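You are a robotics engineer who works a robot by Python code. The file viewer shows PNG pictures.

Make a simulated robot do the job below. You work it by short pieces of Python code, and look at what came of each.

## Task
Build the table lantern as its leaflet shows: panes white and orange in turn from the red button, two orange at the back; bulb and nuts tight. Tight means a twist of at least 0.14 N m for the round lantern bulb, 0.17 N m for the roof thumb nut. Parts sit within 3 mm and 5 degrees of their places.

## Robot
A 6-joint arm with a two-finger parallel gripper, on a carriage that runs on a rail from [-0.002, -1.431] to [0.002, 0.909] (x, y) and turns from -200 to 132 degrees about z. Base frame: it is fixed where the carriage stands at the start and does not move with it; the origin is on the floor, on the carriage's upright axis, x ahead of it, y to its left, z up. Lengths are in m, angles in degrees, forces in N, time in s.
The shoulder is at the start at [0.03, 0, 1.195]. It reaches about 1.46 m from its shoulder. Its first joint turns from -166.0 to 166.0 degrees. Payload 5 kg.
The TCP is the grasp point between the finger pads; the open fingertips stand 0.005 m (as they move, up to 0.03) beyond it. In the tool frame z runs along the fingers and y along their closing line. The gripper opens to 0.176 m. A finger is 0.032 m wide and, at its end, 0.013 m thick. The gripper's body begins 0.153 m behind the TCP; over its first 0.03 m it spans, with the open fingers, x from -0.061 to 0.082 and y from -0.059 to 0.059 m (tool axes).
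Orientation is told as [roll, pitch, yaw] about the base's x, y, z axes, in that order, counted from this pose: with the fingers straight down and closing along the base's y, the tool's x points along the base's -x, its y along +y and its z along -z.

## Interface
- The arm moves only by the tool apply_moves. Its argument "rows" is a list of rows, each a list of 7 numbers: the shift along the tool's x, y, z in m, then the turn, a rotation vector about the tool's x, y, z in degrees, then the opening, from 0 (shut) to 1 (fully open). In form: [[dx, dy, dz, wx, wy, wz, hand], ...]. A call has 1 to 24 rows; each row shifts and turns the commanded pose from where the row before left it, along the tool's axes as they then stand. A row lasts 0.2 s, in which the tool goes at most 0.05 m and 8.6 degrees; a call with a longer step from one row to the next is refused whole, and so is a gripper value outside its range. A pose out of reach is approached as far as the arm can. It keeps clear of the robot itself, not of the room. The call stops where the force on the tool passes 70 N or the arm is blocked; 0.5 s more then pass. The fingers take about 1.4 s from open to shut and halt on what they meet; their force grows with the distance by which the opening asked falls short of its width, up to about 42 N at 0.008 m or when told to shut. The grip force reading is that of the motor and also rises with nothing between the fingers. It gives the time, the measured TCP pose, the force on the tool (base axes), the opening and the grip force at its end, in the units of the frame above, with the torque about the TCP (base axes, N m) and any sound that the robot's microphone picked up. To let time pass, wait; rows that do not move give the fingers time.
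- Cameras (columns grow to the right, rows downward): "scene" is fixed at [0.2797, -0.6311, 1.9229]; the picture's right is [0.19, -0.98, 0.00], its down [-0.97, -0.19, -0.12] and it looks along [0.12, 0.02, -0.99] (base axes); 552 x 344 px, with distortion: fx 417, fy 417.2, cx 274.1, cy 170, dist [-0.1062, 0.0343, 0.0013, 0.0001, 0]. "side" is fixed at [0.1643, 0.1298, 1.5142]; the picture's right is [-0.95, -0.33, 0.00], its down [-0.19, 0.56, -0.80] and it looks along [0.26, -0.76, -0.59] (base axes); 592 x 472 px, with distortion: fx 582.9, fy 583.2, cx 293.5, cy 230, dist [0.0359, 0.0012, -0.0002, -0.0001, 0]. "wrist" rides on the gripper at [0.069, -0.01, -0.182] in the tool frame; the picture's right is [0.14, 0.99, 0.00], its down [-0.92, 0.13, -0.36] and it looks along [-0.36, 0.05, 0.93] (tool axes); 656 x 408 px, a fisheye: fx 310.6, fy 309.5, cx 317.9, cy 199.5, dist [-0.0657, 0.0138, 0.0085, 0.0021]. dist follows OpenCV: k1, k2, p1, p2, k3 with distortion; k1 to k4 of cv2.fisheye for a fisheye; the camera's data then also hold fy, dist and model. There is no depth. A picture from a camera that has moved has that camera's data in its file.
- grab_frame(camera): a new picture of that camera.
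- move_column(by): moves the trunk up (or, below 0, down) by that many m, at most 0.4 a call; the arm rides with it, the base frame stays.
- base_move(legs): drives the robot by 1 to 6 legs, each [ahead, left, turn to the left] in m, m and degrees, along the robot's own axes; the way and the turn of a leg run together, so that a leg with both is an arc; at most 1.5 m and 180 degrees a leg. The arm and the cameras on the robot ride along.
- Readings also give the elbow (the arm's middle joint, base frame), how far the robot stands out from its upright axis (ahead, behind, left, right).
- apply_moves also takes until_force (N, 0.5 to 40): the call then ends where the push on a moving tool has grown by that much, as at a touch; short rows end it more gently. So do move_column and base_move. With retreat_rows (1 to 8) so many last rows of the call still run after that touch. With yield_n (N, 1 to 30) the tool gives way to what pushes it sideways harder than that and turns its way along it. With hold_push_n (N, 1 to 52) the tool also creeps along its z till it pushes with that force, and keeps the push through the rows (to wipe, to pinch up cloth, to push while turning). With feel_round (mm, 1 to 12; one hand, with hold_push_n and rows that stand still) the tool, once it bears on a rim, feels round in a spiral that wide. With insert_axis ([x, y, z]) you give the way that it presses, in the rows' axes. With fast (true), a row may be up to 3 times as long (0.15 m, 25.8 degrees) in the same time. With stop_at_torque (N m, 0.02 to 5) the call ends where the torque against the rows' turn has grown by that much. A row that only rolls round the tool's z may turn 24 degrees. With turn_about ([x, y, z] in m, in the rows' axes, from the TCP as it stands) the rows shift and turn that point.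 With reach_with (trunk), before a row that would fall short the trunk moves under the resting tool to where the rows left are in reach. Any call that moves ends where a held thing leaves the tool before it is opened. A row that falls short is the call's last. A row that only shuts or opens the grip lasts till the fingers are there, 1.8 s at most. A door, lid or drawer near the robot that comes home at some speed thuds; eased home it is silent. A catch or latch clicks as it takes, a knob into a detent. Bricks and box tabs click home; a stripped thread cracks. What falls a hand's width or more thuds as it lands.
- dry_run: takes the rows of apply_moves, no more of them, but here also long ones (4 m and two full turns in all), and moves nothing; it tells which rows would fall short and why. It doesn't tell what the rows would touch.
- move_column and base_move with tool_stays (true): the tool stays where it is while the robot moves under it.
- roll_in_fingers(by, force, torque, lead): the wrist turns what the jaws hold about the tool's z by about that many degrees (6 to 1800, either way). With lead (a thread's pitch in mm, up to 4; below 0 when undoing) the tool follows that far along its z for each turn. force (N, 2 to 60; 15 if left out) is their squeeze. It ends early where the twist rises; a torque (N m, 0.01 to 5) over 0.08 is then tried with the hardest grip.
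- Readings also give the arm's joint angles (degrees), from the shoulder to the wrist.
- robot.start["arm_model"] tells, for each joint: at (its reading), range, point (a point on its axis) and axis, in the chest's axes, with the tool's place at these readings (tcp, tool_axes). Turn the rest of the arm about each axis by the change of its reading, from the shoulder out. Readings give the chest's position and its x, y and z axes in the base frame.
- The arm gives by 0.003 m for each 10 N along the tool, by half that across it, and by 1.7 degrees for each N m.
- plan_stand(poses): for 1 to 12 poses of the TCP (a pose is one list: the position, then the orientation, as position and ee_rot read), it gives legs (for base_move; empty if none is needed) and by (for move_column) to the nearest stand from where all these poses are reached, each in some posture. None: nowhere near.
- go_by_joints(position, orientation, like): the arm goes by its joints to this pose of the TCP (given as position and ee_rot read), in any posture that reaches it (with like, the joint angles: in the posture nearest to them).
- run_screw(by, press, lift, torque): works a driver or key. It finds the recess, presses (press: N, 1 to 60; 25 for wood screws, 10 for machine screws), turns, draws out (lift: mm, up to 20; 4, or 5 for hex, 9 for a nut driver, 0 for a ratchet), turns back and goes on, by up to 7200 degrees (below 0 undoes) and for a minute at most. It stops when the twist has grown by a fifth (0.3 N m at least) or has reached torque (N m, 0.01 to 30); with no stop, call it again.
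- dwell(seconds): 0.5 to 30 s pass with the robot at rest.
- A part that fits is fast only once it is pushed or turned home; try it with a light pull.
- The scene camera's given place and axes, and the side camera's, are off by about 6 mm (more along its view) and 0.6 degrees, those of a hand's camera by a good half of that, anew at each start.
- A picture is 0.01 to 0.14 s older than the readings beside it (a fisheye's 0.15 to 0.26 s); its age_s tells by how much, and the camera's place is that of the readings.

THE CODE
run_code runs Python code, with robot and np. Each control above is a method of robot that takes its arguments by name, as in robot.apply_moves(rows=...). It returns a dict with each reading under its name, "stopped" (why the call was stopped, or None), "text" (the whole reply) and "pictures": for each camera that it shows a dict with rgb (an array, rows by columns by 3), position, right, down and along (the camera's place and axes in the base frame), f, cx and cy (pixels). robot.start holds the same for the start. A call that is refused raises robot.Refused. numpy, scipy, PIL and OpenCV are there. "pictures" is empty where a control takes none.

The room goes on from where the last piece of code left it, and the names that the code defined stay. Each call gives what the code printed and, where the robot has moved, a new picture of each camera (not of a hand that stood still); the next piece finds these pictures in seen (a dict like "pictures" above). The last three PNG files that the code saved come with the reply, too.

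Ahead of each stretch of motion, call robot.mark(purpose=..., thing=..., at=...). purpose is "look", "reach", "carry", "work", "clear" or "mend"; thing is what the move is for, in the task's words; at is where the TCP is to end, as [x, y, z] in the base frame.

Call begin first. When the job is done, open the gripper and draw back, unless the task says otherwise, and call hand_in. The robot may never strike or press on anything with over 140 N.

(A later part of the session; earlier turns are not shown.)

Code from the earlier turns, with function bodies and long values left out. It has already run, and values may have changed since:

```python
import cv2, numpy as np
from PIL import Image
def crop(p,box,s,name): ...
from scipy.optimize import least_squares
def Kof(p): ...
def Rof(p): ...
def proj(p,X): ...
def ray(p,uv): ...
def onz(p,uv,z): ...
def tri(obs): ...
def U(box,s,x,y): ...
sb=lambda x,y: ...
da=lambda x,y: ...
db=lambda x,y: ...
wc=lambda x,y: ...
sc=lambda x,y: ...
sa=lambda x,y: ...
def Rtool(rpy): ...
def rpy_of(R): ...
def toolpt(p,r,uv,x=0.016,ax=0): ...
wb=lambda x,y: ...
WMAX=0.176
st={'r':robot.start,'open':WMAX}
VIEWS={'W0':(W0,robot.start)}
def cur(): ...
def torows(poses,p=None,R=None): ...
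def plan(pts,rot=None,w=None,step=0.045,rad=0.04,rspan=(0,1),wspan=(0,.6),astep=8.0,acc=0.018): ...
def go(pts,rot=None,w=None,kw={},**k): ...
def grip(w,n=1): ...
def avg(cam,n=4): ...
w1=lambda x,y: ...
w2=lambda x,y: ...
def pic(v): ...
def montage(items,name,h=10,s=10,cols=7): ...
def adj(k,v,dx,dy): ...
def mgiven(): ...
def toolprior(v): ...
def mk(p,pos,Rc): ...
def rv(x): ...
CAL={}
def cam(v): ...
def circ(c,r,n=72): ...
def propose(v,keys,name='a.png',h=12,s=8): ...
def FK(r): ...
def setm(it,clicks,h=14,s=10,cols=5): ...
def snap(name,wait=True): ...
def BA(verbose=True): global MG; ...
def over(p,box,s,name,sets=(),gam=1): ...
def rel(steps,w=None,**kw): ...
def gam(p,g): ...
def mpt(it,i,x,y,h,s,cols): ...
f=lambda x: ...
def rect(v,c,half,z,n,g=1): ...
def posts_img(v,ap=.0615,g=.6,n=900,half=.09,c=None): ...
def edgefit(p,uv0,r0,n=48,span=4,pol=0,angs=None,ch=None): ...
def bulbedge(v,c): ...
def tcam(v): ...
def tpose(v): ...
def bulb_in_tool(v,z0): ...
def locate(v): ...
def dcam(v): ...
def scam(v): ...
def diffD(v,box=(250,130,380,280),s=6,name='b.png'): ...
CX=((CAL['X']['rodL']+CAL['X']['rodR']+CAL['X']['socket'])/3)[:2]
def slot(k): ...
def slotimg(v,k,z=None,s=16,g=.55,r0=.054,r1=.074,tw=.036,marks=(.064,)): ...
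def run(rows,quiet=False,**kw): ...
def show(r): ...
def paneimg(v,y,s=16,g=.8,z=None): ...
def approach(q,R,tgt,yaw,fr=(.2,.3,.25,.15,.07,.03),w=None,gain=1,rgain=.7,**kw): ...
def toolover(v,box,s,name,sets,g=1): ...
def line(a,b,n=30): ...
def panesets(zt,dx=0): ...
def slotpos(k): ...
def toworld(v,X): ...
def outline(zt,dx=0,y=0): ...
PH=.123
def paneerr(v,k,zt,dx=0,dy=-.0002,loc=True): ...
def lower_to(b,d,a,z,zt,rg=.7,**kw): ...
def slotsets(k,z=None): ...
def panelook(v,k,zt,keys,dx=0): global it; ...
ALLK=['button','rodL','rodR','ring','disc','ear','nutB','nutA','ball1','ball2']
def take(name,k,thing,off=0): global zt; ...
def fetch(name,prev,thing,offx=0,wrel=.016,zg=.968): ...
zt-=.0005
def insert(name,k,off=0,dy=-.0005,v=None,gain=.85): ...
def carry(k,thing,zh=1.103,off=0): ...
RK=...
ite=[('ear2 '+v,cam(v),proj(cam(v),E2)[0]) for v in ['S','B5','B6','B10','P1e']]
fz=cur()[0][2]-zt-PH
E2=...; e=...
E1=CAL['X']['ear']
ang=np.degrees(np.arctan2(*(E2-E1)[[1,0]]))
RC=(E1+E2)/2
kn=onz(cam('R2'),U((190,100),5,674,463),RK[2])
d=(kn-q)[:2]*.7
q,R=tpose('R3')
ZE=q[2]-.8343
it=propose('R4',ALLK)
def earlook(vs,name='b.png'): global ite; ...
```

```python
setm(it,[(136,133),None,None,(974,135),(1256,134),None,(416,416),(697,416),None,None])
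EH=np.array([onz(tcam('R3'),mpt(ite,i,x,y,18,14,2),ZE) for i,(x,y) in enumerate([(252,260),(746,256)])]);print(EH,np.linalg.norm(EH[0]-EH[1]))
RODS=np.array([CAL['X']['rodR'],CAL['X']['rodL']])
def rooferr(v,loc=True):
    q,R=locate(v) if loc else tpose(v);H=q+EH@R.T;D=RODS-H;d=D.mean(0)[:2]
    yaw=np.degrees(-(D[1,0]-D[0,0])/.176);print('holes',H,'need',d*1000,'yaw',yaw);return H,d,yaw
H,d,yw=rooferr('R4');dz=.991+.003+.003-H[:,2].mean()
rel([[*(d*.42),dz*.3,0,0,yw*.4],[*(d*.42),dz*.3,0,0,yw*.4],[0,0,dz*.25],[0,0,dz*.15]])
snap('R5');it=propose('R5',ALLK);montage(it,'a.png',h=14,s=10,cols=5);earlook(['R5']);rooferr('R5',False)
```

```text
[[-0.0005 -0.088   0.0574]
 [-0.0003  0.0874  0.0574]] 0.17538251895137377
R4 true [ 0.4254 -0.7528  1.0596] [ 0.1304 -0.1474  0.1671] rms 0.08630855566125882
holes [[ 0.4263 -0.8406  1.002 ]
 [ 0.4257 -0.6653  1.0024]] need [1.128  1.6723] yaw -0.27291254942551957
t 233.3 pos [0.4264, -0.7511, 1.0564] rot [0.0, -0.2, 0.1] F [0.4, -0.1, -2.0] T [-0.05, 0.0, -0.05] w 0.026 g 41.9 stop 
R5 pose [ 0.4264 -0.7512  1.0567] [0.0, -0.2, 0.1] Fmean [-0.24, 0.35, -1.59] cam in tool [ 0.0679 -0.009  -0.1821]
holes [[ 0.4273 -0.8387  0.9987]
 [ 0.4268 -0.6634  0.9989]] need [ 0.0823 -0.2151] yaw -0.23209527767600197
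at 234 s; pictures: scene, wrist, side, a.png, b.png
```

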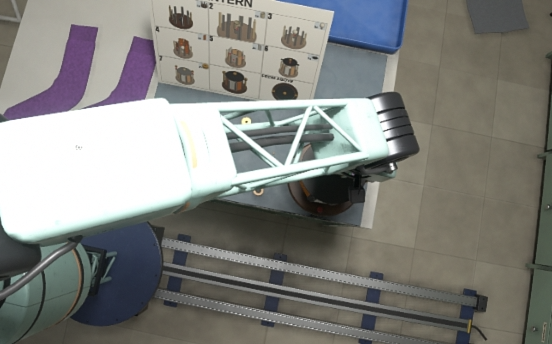

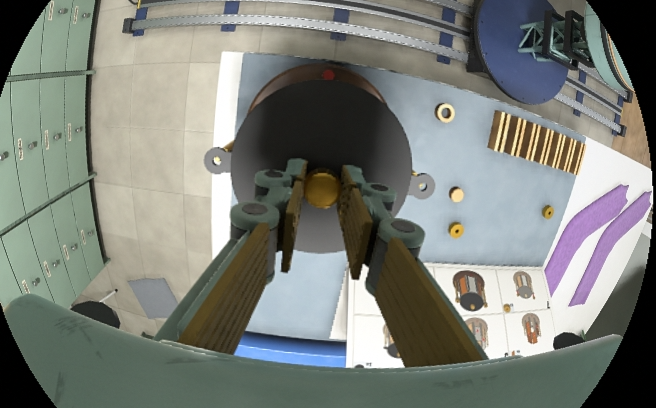

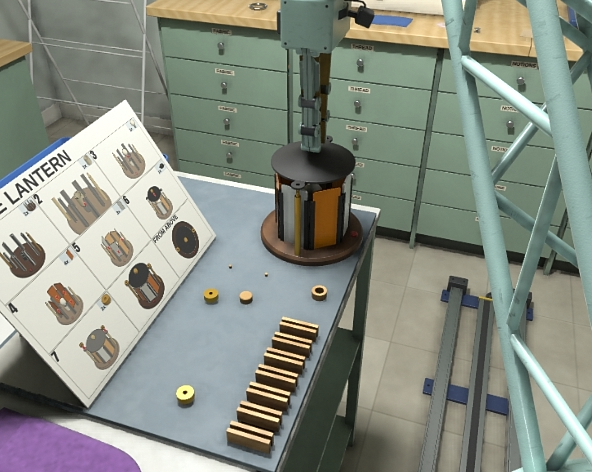

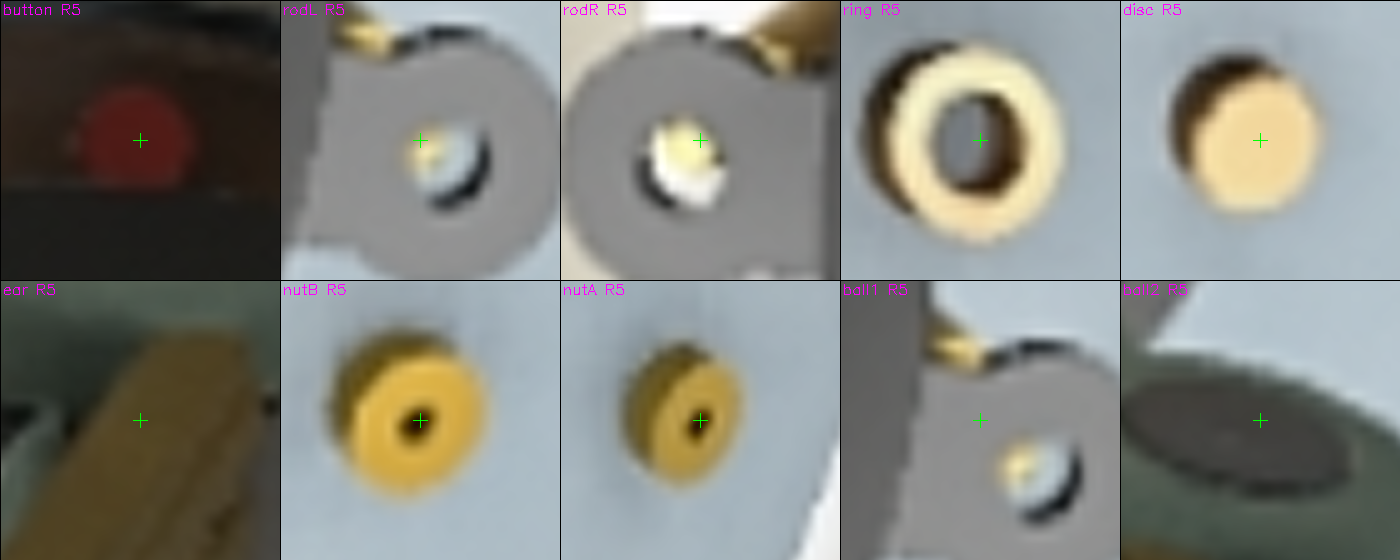

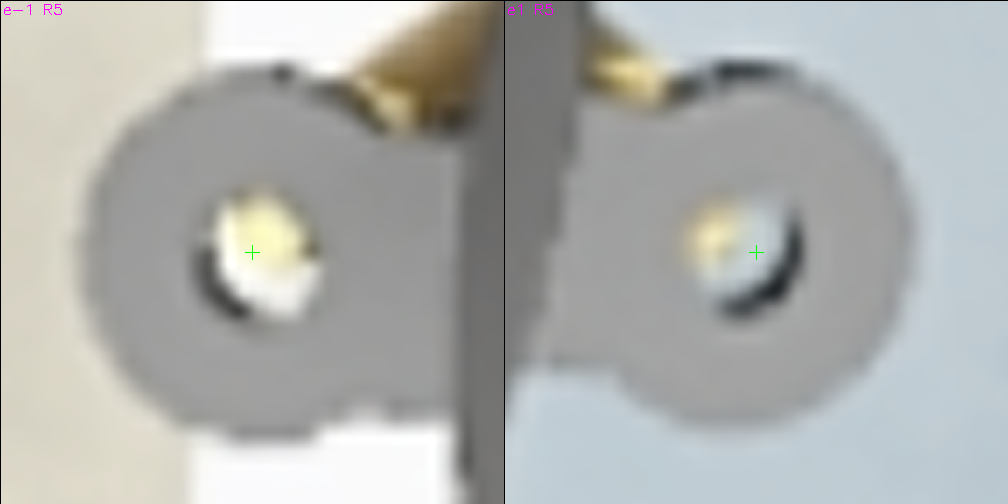

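```python
setm(it,[(136,142),None,(694,143),(977,143),(1256,143),None,(416,424),(698,422),None,None])
H,d,yw=rooferr('R5')
rel([[*(d*.8),-.001,0,0,yw*.8]]+[[0,0,-.002]]*13,until_force=5)
snap('R6');print('ear top z',tpose('R6')[0][2]-ZE);earlook(['R6']);crop(dcam('R6'),(255,110,375,250),7,'c.png')
```

```text
R5 true [ 0.4262 -0.7504  1.0561] [ 0.0828 -0.1404  0.1495] rms 0.058480398463874574
holes [[ 0.427  -0.8383  0.9985]
 [ 0.4264 -0.6629  0.9988]] need [ 0.4059 -0.6576] yaw -0.2552182564451894
t 236.7 pos [0.4266, -0.7531, 1.0363] rot [0.1, -0.1, -0.3] F [0.5, -0.2, 0.1] T [0.02, 0.02, -0.01] w 0.026 g 41.7 stop stopped in row 12: the force on the tool changed by as much as was asked; the commanded po
R6 pose [ 0.4266 -0.7531  1.0363] [0.1, -0.1, -0.3] Fmean [0.05, -0.38, 0.1] cam in tool [ 0.0687 -0.0073 -0.1825]
ear top z 0.9785664057047887
at 237 s; pictures: scene, wrist, side, b.png, c.png
```

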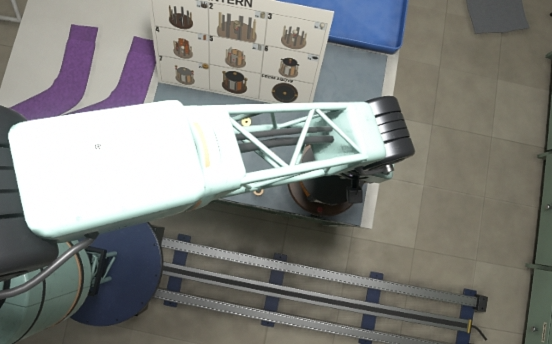

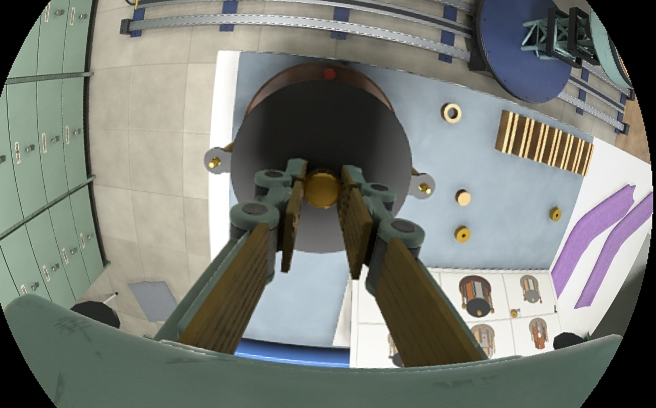

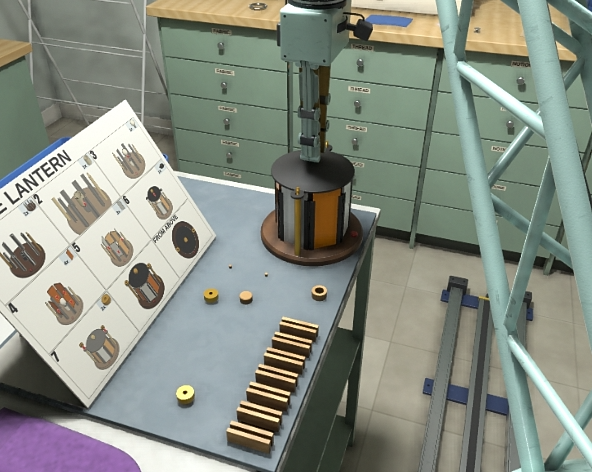

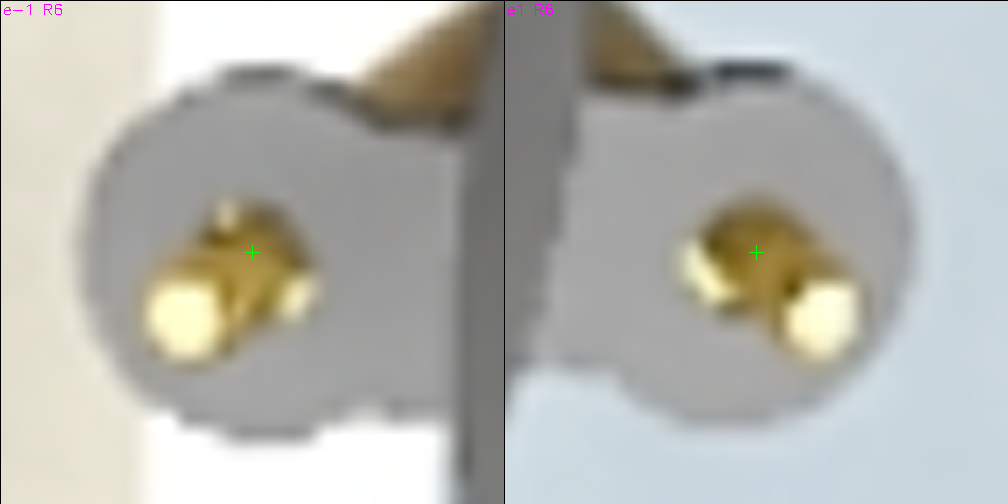

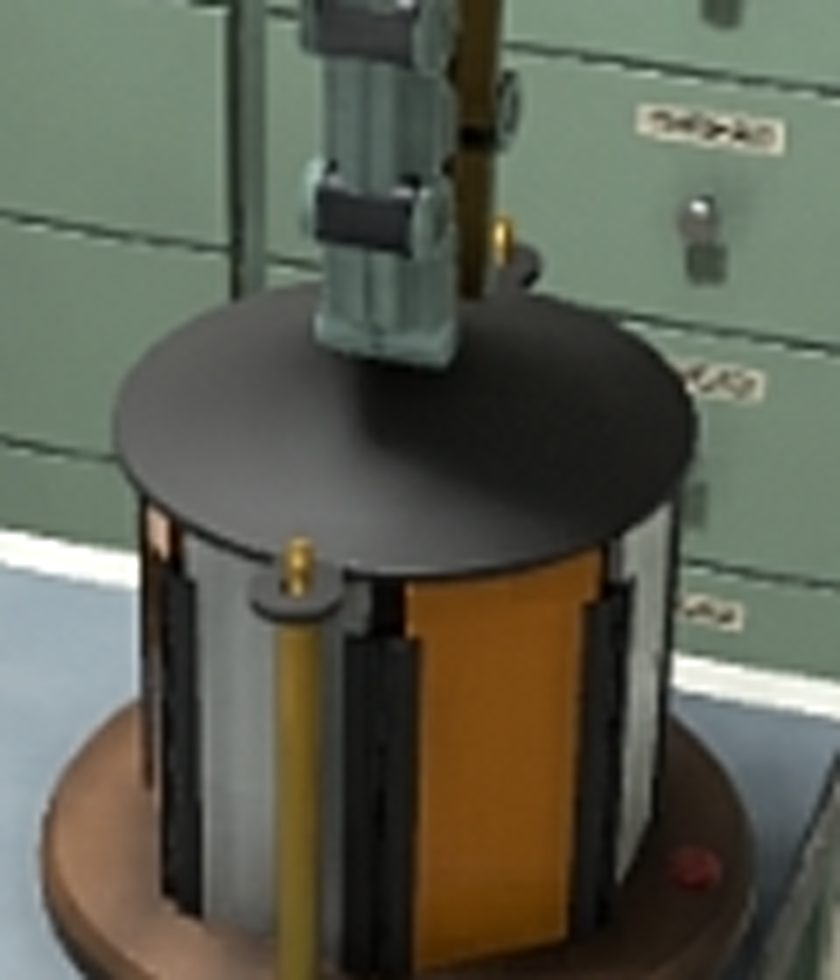

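```python
NB=CAL['X']['nutB'];NA=CAL['X']['nutA'];print(NA,NB)
def patch(p,c,h,s,sets,g=.8):
    u=proj(p,c)[0].round().astype(int);over(p,(u[0]-h,u[1]-h,u[0]+h,u[1]+h),s,'t.jpg',sets,gam=g);return np.array(Image.open('t.jpg'))
ims=[patch(cam(v),N-[0,0,.006],16,14,[circ(N,.013,24),circ(N-[0,0,.012],.013,24)]) for v,N in [('D',NA),('D',NB),('W9',NA),('B8',NB),('B2',NA),('W6',NB)]]
Image.fromarray(np.vstack([np.hstack(ims[:3]),np.hstack(ims[3:])])).save('a.png')
# roof rim fit (on the table)
def rimfit(views,c0,r0):
    RY=[]
    for v in views:
        p=cam(v);X=circ(c0,r0,90);u=proj(p,X);nrm=proj(p,circ(c0,r0+.001,90))-u;nrm/=np.linalg.norm(nrm,axis=1)[:,None];g=p['rgb'].astype(np.float32).mean(2)
        for a,b in zip(u,nrm):
            t=np.arange(-3,3,.1);pts=(a+t[:,None]*b).astype(np.float32);val=cv2.remap(g,pts[None,:,0],pts[None,:,1],cv2.INTER_CUBIC)[0]
            if val[-1]-val[0]>50: RY.append((p['position'],ray(p,pts[np.argmin(np.abs(val-(val[0]+val[-1])/2))])))
    O=np.array([o for o,d in RY]);D=np.array([d for o,d in RY])
    s=least_squares(lambda x:np.linalg.norm((O+D*((x[2]-O[:,2])/D[:,2])[:,None])[:,:2]-x[:2],axis=1)-x[3],[*c0,r0],loss='cauchy',f_scale=.0005,x_scale=.001);return s.x
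RIM=rimfit(['B5','B6','B10','P1e','w3d','R1','R2','S'],[.6645,-.8087,.836],.071);print(RIM)
c=RIM[:2]
over(cam('D'),(175,168,265,225),14,'b.png',[circ(RIM[:3],RIM[3]),np.array([[*c,z] for z in np.arange(.84,.881,.005)])],gam=.6)
over(cam('B10'),(460,40,590,180),8,'c.png',[circ(RIM[:3],RIM[3]),np.array([[*c,z] for z in np.arange(.84,.881,.005)])],gam=.6)
```

```text
[ 0.4807 -0.3206  0.8434] [ 0.5346 -0.5194  0.8436]
[ 0.6644 -0.8085  0.8333  0.0755]
at 237 s; pictures: a.png, b.png, c.png
```

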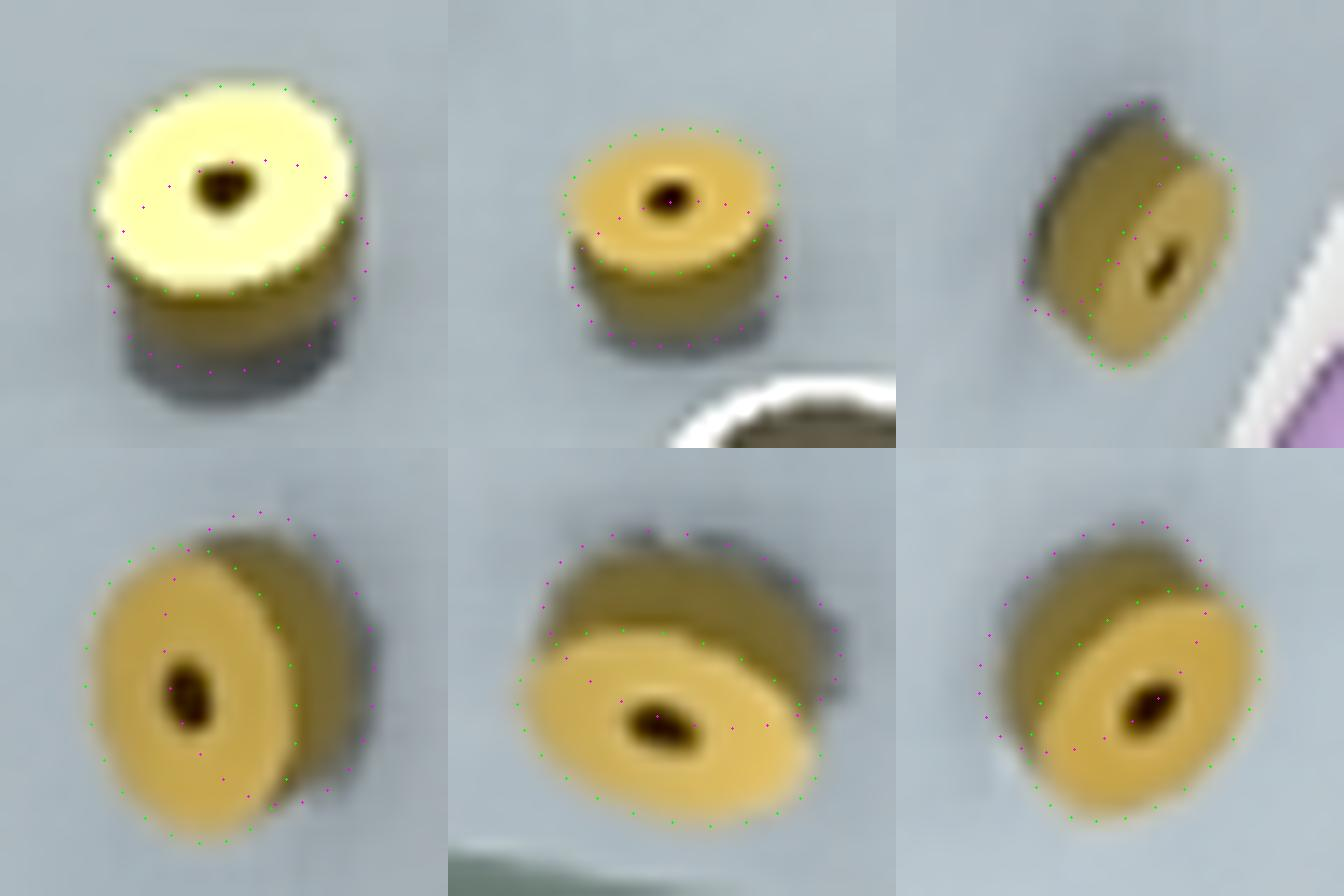

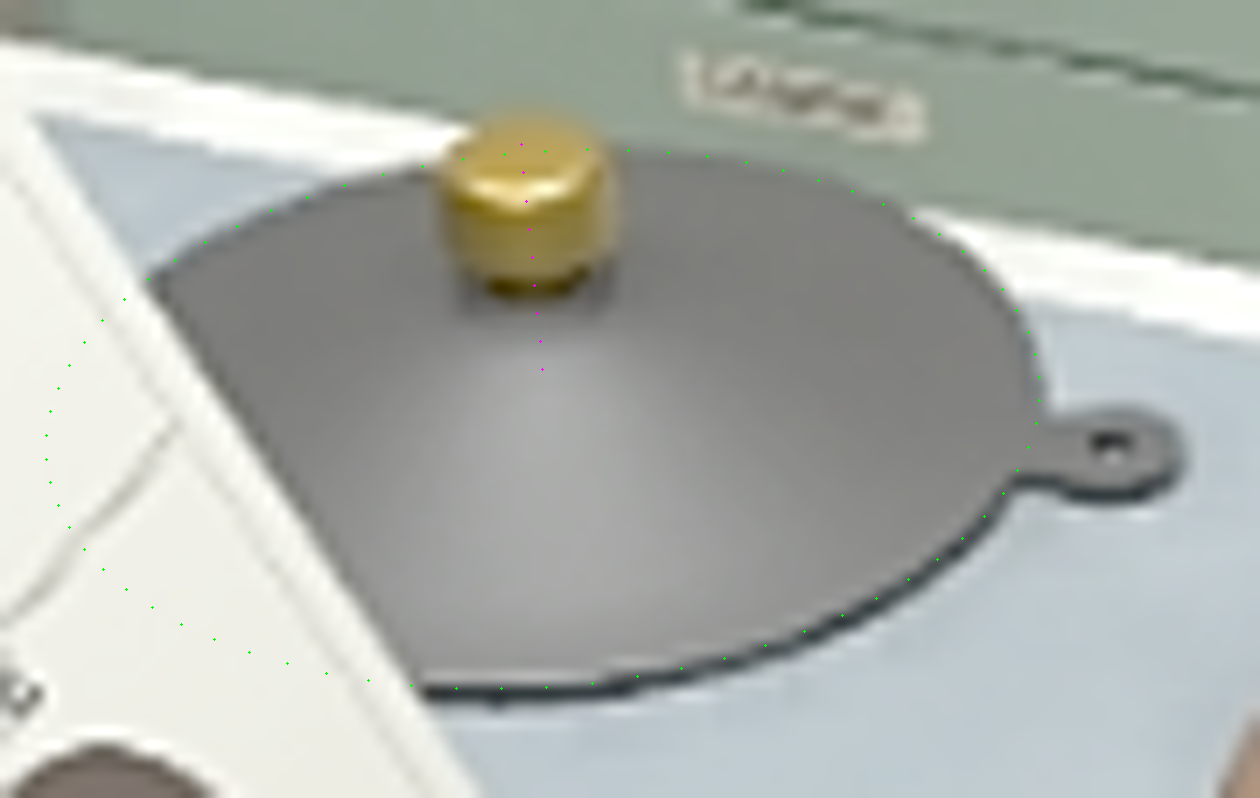

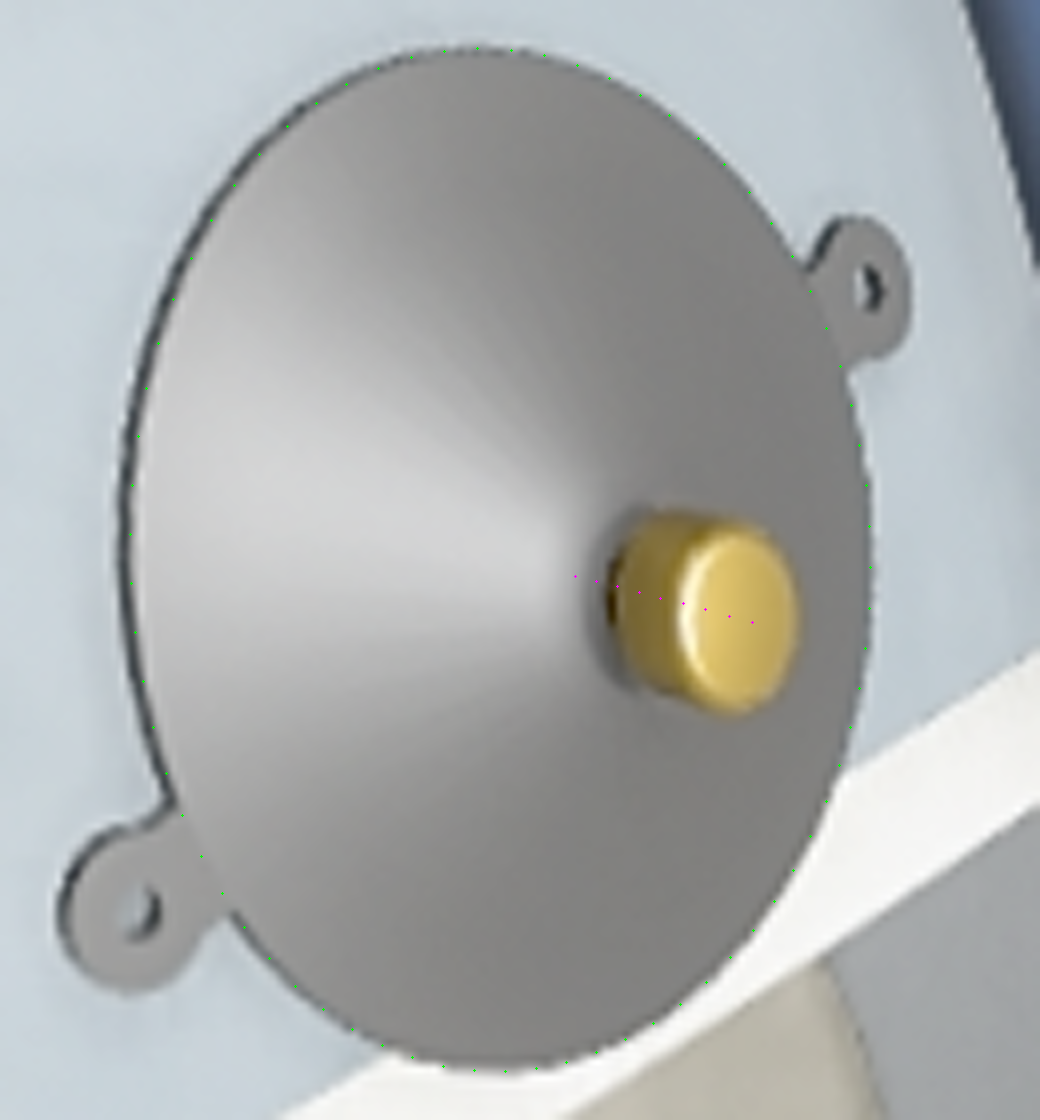

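```python
q,R=cur();robot.mark(purpose='clear',thing='roof',at=[float(q[0]),float(q[1]),1.08])
grip(.042)
robot.mark(purpose='reach',thing='roof thumb nut',at=[float(NB[0]),float(NB[1]),.867])
go([[q[0],q[1],1.092],[.485,-.61,1.06],[*NB[:2],.965],[*NB[:2],.893]],rot=90,w=.042,rad=.03,rspan=(.15,.85),acc=.012)
snap('N1')
def nutfit(v,z,c0=(0,0),r=.0125):
    p=tcam(v);u0=proj(p,[*c0,z])[0];g=p['rgb'].astype(float);x0,y0=u0.round().astype(int);h=34
    sub=g[y0-h:y0+h,x0-h:x0+h];m=((sub[...,0]>1.9*sub[...,2]+8)|((sub[...,0]>200)&(sub[...,0]-sub[...,2]>40))).astype(np.uint8)
    return sub,m
def nutlook(v,z,name='a.png'):
    toolover(v,(285,140,365,220),12,name,[circ([0,0,z],.0125,36),circ([0,0,z],.0033,12)],g=.7)
def nutat(v,z,x,y):
    n=onz(tcam(v),U((285,140),12,x,y),z);q,R=tpose(v);print('nut in tool',n,'world offset',R@n);return (R@n)[:2]
nutlook('N1',tpose('N1')[0][2]-NB[2])
```

```text
t 238.0 pos [0.4266, -0.7531, 1.0363] rot [0.1, -0.1, -0.3] F [0.6, 0.3, -0.1] T [0.0, 0.0, 0.01] w 0.0419 g 0.0 stop 
   | mean force: [-0.11, -0.04, -0.23]
t 242.0 pos [0.5328, -0.5172, 0.8913] rot [-0.2, 0.0, 89.9] F [-0.1, -0.3, -1.0] T [0.03, 0.05, -0.01] w 0.0419 g 0.0 stop 
N1 pose [ 0.5327 -0.517   0.8916] [-0.3, 0.1, 89.9] Fmean [-0.01, -0.11, 0.47] cam in tool [ 0.0676 -0.0109 -0.1821]
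at 243 s; pictures: scene, wrist, side, a.png
```

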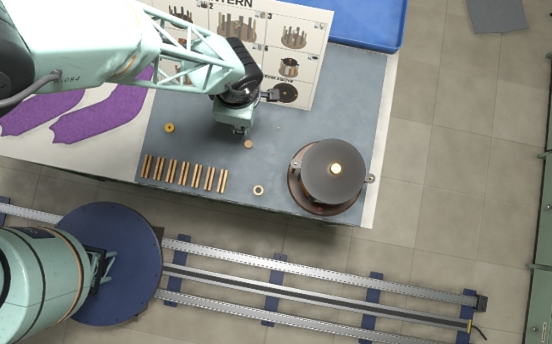

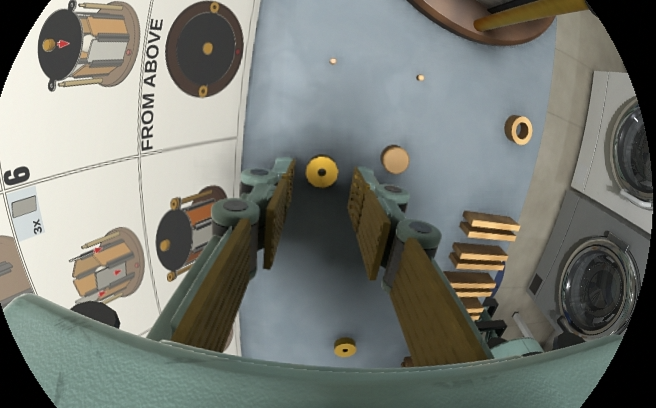

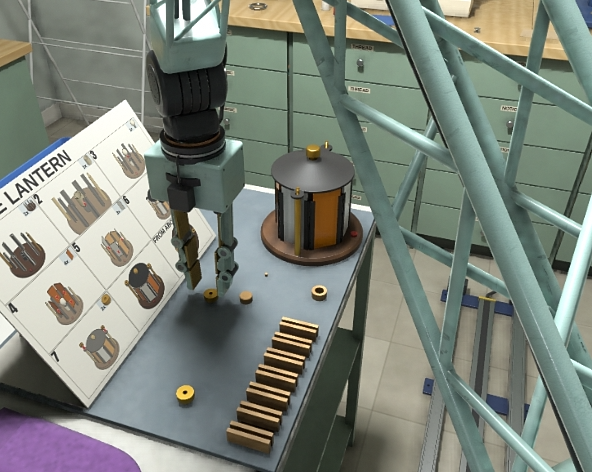

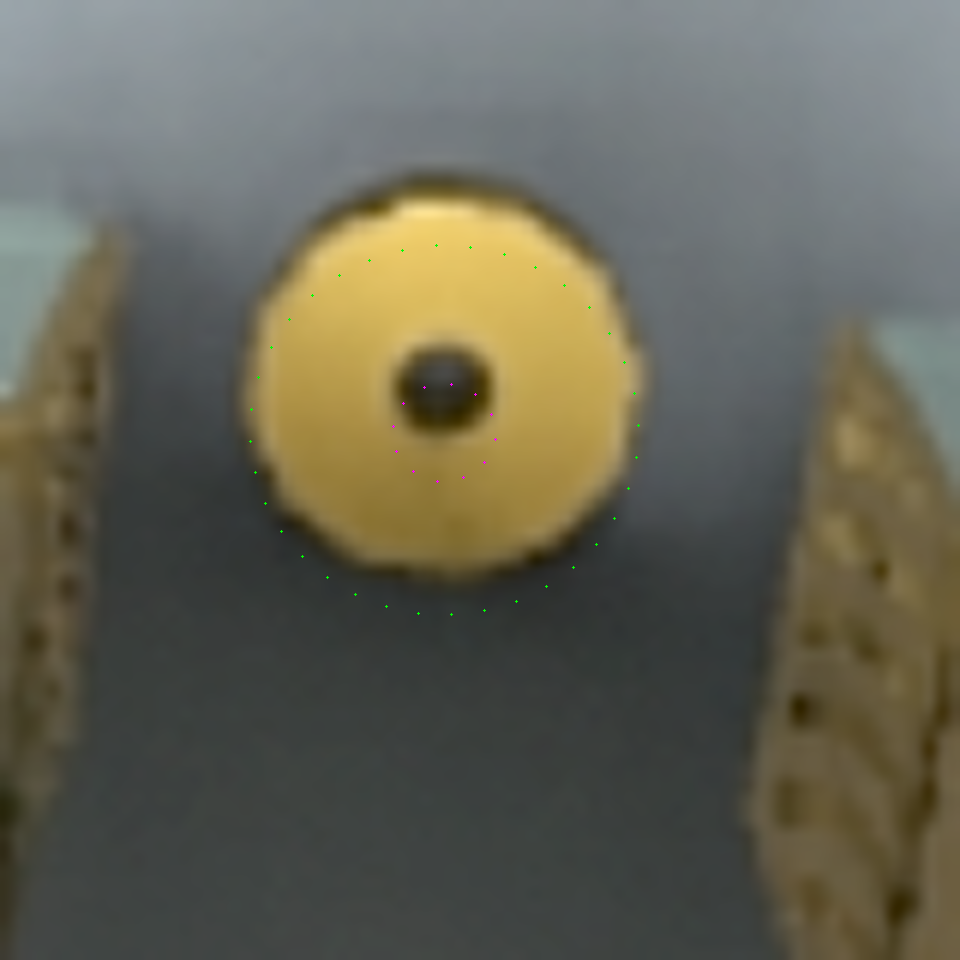

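```python
q,R=tpose('N1');d=nutat('N1',q[2]-NB[2],443,388)
approach(q,R,[q[0]+d[0],q[1]+d[1],.8670],90,fr=(.12,.18,.3,.22,.12,.06),gain=.75,w=.036,until_force=4)
snap('N2');nutlook('N2',tpose('N2')[0][2]-NB[2])
g=CAL['g']
def fingerlook(v,z=.030):
    h=VIEWS[v][1]['gripper_width']/2;p=tcam(v)
    return [(f'{k} {v}',gam(p,.8),proj(p,[a,s*b,c])[0]) for k,(a,b,c) in {'tip':(g[1],h+g[0],z),'k1':(g[2],h+g[3],z-g[4]),'k2':(g[5],h+g[6],z-g[7])}.items() for s in (-1,1)]
montage(fingerlook('W2')+fingerlook('N2')+fingerlook('R6'),'b.png',h=15,s=8,cols=6)
```

```text
nut in tool [ 0.003  -0.0005  0.0476] world offset [ 0.0007 -0.003  -0.0476]
t 244.1 pos [0.5345, -0.5192, 0.8681] rot [0.1, 0.0, 90.1] F [-0.7, 0.2, 0.1] T [0.03, 0.05, 0.01] w 0.0357 g 0.1 stop 
N2 pose [ 0.5343 -0.5191  0.8682] [0.1, 0.0, 90.0] Fmean [0.09, 0.34, -0.29] cam in tool [ 0.0698 -0.0102 -0.1847]
at 245 s; pictures: scene, wrist, side, a.png, b.png
```

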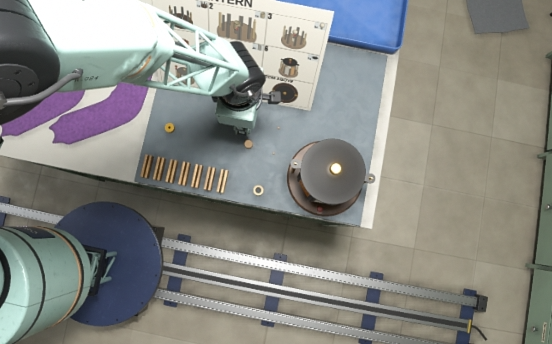

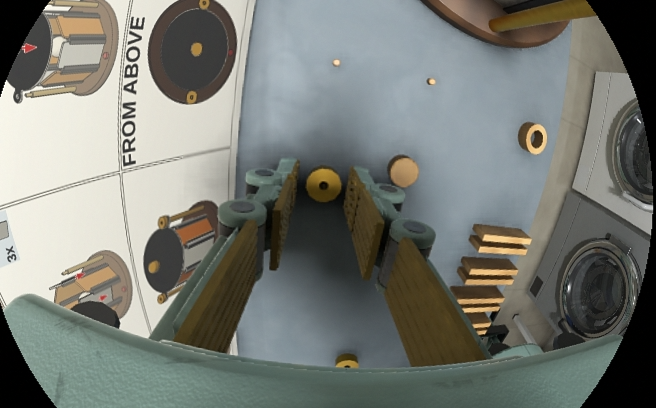

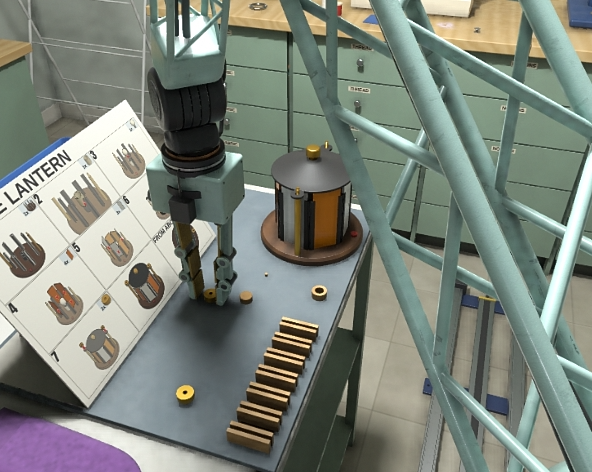

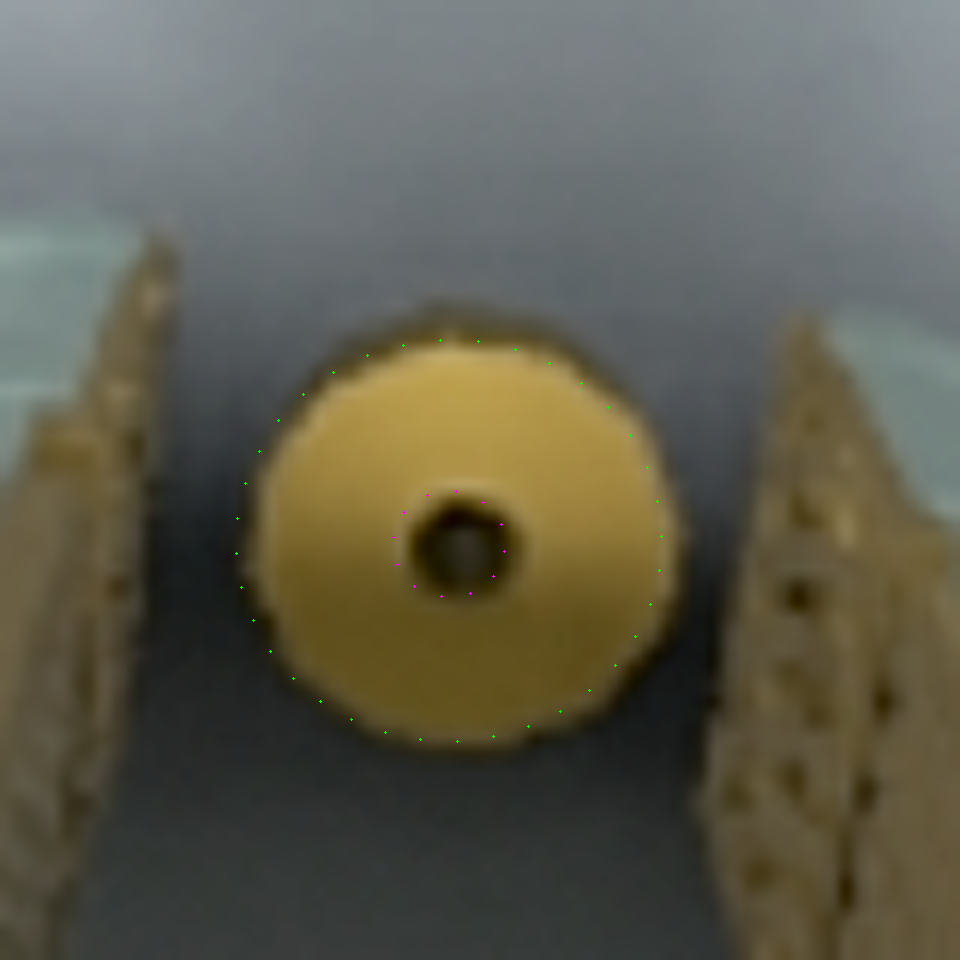

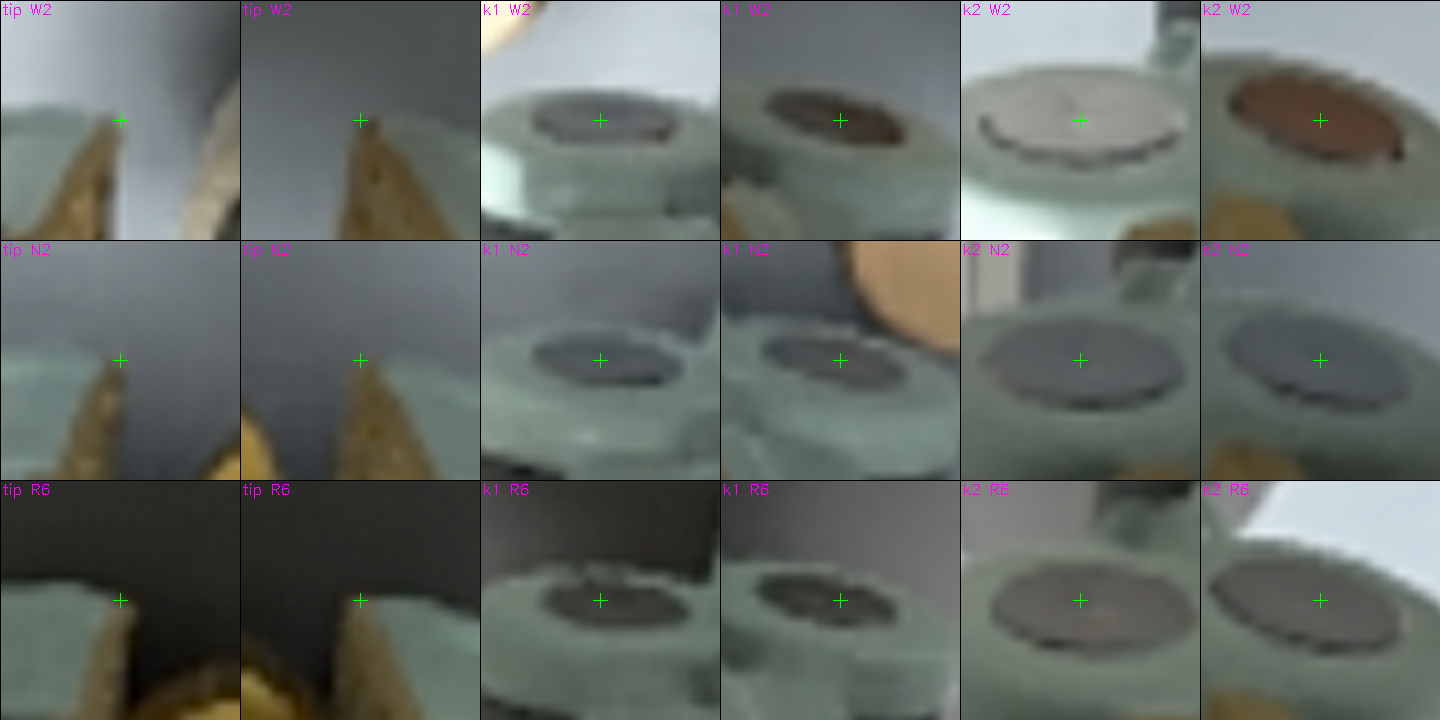

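```python
q,R=tpose('N2');d=nutat('N2',q[2]-NB[2],466,548)
run([[*(R.T@[*(d*.6),-.0018]),0,0,0,.036/WMAX],[0,0,0,0,0,0,.019/WMAX]])
snap('N3');ZN=tpose('N3')[0][2]-NB[2];print('ZN',ZN);nutlook('N3',ZN,'c.png')
assert .021<st['r']['gripper_width']<.028
RR=CAL['X']['rodR'];RL=CAL['X']['rodL'];NH=.012
robot.mark(purpose='carry',thing='roof thumb nut',at=[float(RR[0]),float(RR[1]),float(.989+NH+ZN)])
go([[q[0],q[1]-.003,.975],[.495,-.64,1.083],[*RR[:2],1.083],[*RR[:2],.991+.010+NH+ZN]],rot=90,rad=.035,acc=.012)
snap('N4');it=propose('N4',ALLK);montage(it,'a.png',h=14,s=10,cols=5);nutlook('N4',ZN,'b.png')
```

```text
nut in tool [-0.0001  0.001   0.0252] world offset [-0.0011  0.0001 -0.0252]
t 245.3 pos [0.5352, -0.5193, 0.866] rot [0.1, 0.0, 90.0] F [-0.3, 0.4, 0.4] T [-0.01, 0.02, 0.01] w 0.0249 g 22.7 stop 
N3 pose [ 0.5352 -0.5193  0.8659] [0.1, 0.0, 90.1] Fmean [-0.04, -0.08, 0.07] cam in tool [ 0.0676 -0.0086 -0.1832]
ZN 0.022316953664978545
t 249.4 pos [0.4248, -0.839, 1.0369] rot [0.1, 0.1, 90.0] F [-0.2, 0.0, -0.1] T [-0.02, -0.01, 0.01] w 0.0249 g 24.6 stop 
N4 pose [ 0.4248 -0.8389  1.0371] [0.1, 0.0, 90.0] Fmean [0.59, -0.14, 0.01] cam in tool [ 0.0694 -0.0113 -0.1822]
at 250 s; pictures: scene, wrist, side, c.png, a.png, b.png
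```

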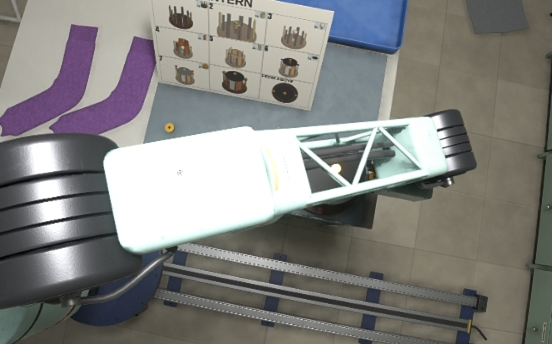

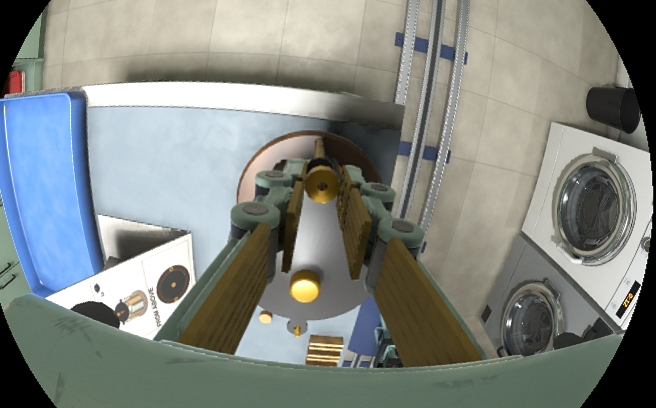

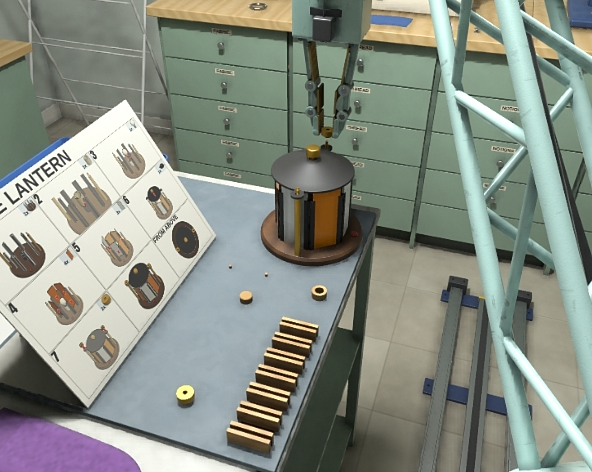

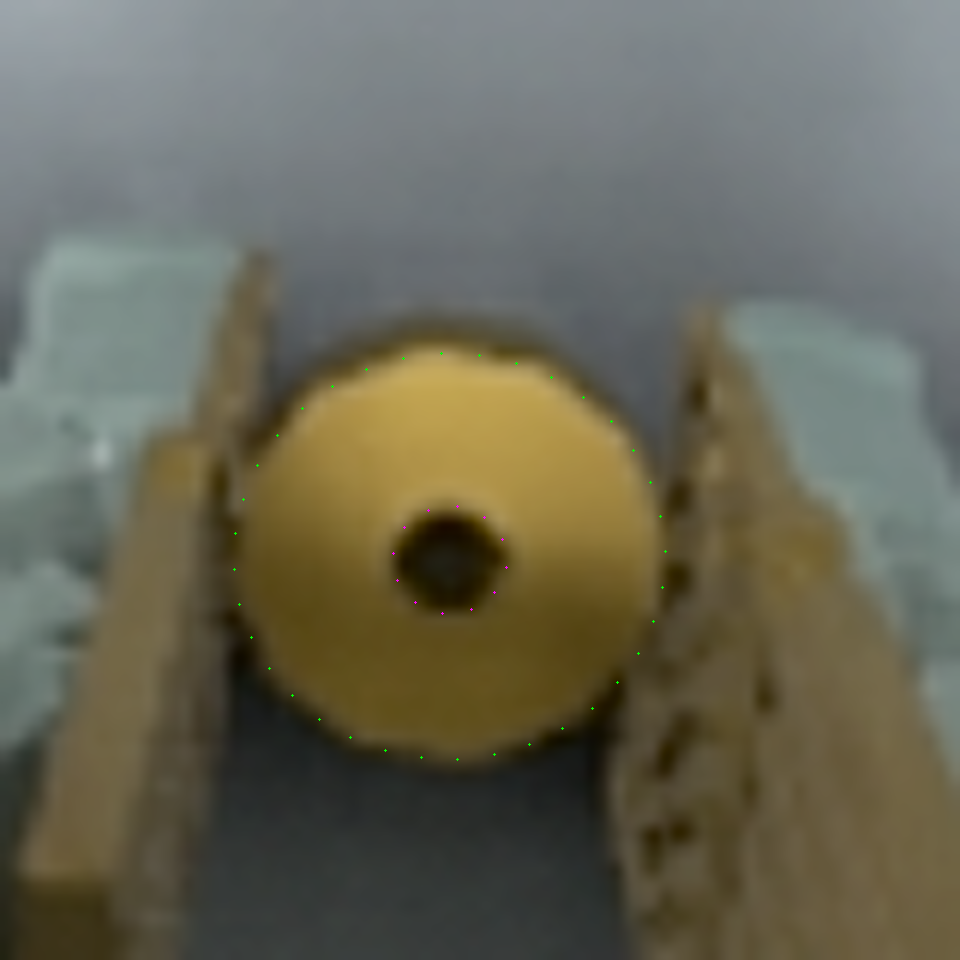

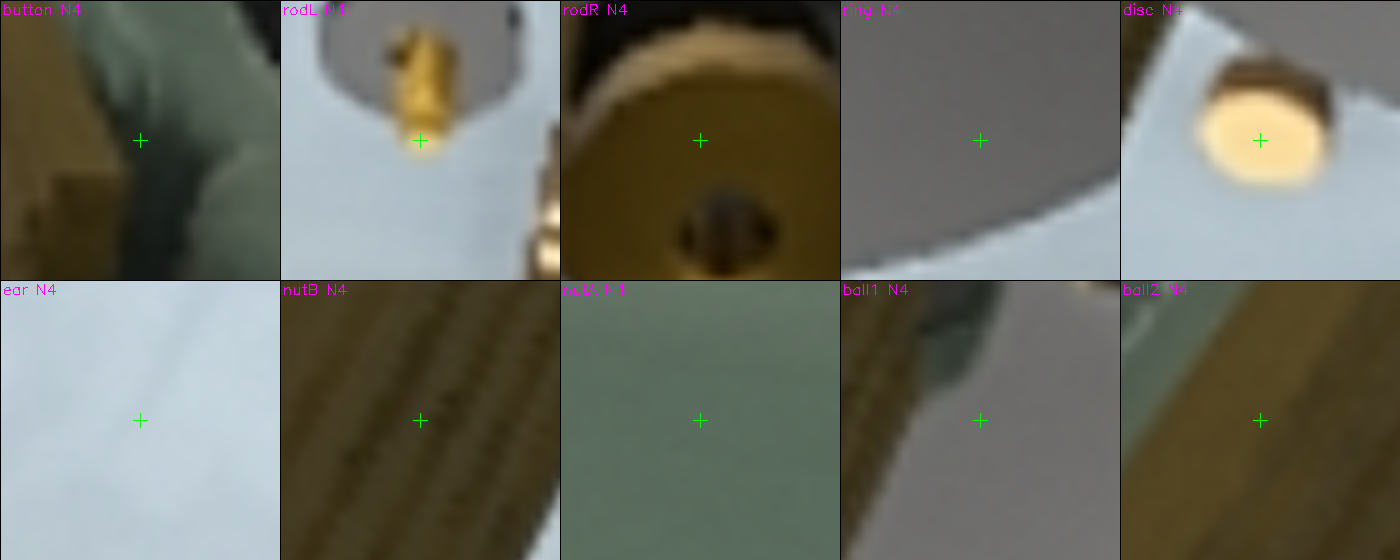

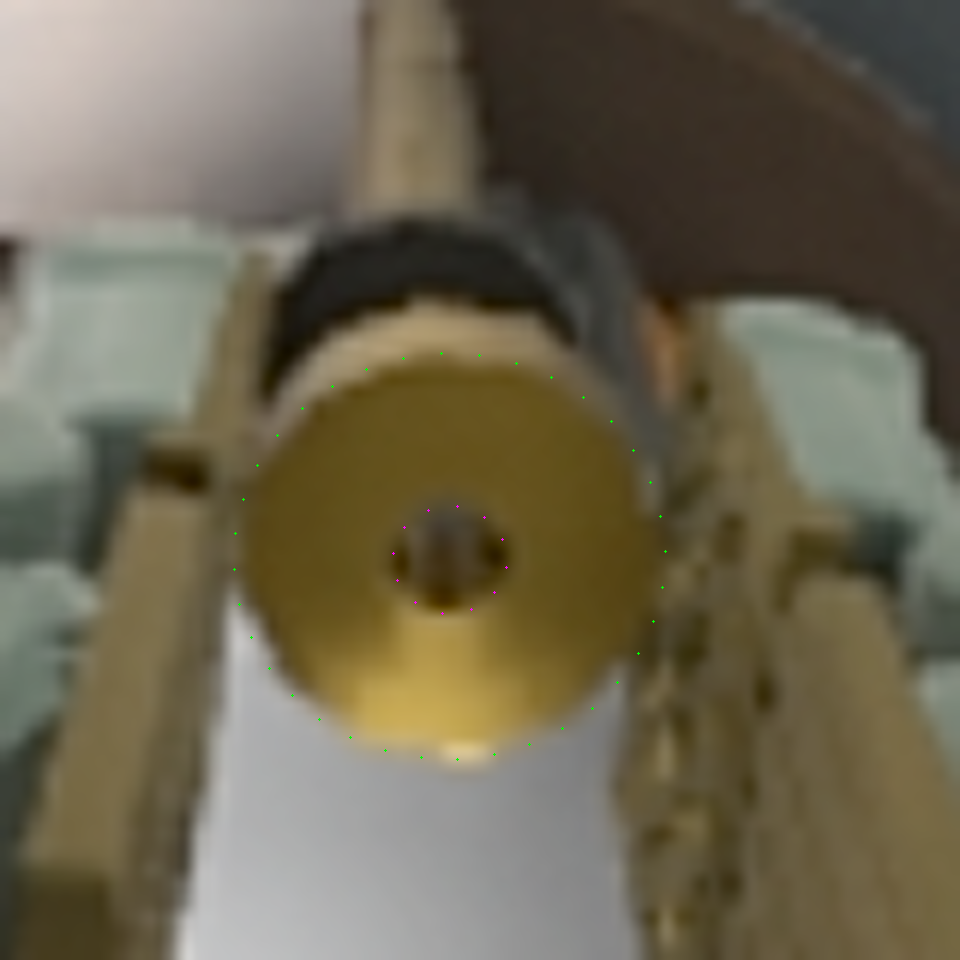

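```python
setm(it,[None,(422,138),None,None,(1263,137),None,None,None,None,None])
def nuterr(v,rod,loc=True,c=(0,0)):
    q,R=locate(v) if loc else tpose(v);b=q+R@[*c,ZN+NH];d=(rod-b)[:2];print('nut foot',b,'need',d*1000);return b,d
b,d=nuterr('N4',RR);dz=.991+.003-b[2]
rel([[*(d*.42),dz*.3],[*(d*.42),dz*.3],[0,0,dz*.25],[0,0,dz*.15]])
snap('N5');it=propose('N5',['rodL','disc','lBR']);montage(it,'a.png',h=14,s=10,cols=5);nuterr('N5',RR,False)
def rodlook(v,rod,name='b.png'):
    over(cam(v),(285,120,365,200),12,name,[np.r_[line([rod[0]-.005,rod[1],.85],[rod[0]-.005,rod[1],.975],20),line([rod[0]+.005,rod[1],.85],[rod[0]+.005,rod[1],.975],20),circ([*rod[:2],.85],.005,16)],circ([*rod[:2],.9785],.0115,36)],gam=.7)
    u=proj(dcam(v),rod)[0].astype(int);q,R=tpose(v)
    over(dcam(v),(u[0]-25,u[1]-28,u[0]+25,u[1]+18),16,'c.png',[circ(q+R@[0,0,ZN],.0125,24),circ(rod,.003,8)],gam=.7)
rodlook('N5',RR)
```

```text
N4 true [ 0.4256 -0.8393  1.0368] [ 0.1051  0.0462 90.0568] rms 0.08703234195083179
nut foot [ 0.4255 -0.8394  1.0025] need [1.5389 0.2539]
t 251.0 pos [0.4273, -0.8397, 1.0281] rot [0.1, 0.0, 90.0] F [-0.2, -1.2, -0.8] T [-0.03, -0.01, -0.01] w 0.0249 g 24.6 stop 
N5 pose [ 0.4272 -0.8397  1.0283] [0.1, 0.0, 90.0] Fmean [-0.15, -0.09, -0.2] cam in tool [ 0.0685 -0.0104 -0.1828]
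nut foot [ 0.4274 -0.8399  0.9938] need [-0.3747  0.8353]
at 252 s; pictures: scene, wrist, side, a.png, b.png, c.png
```

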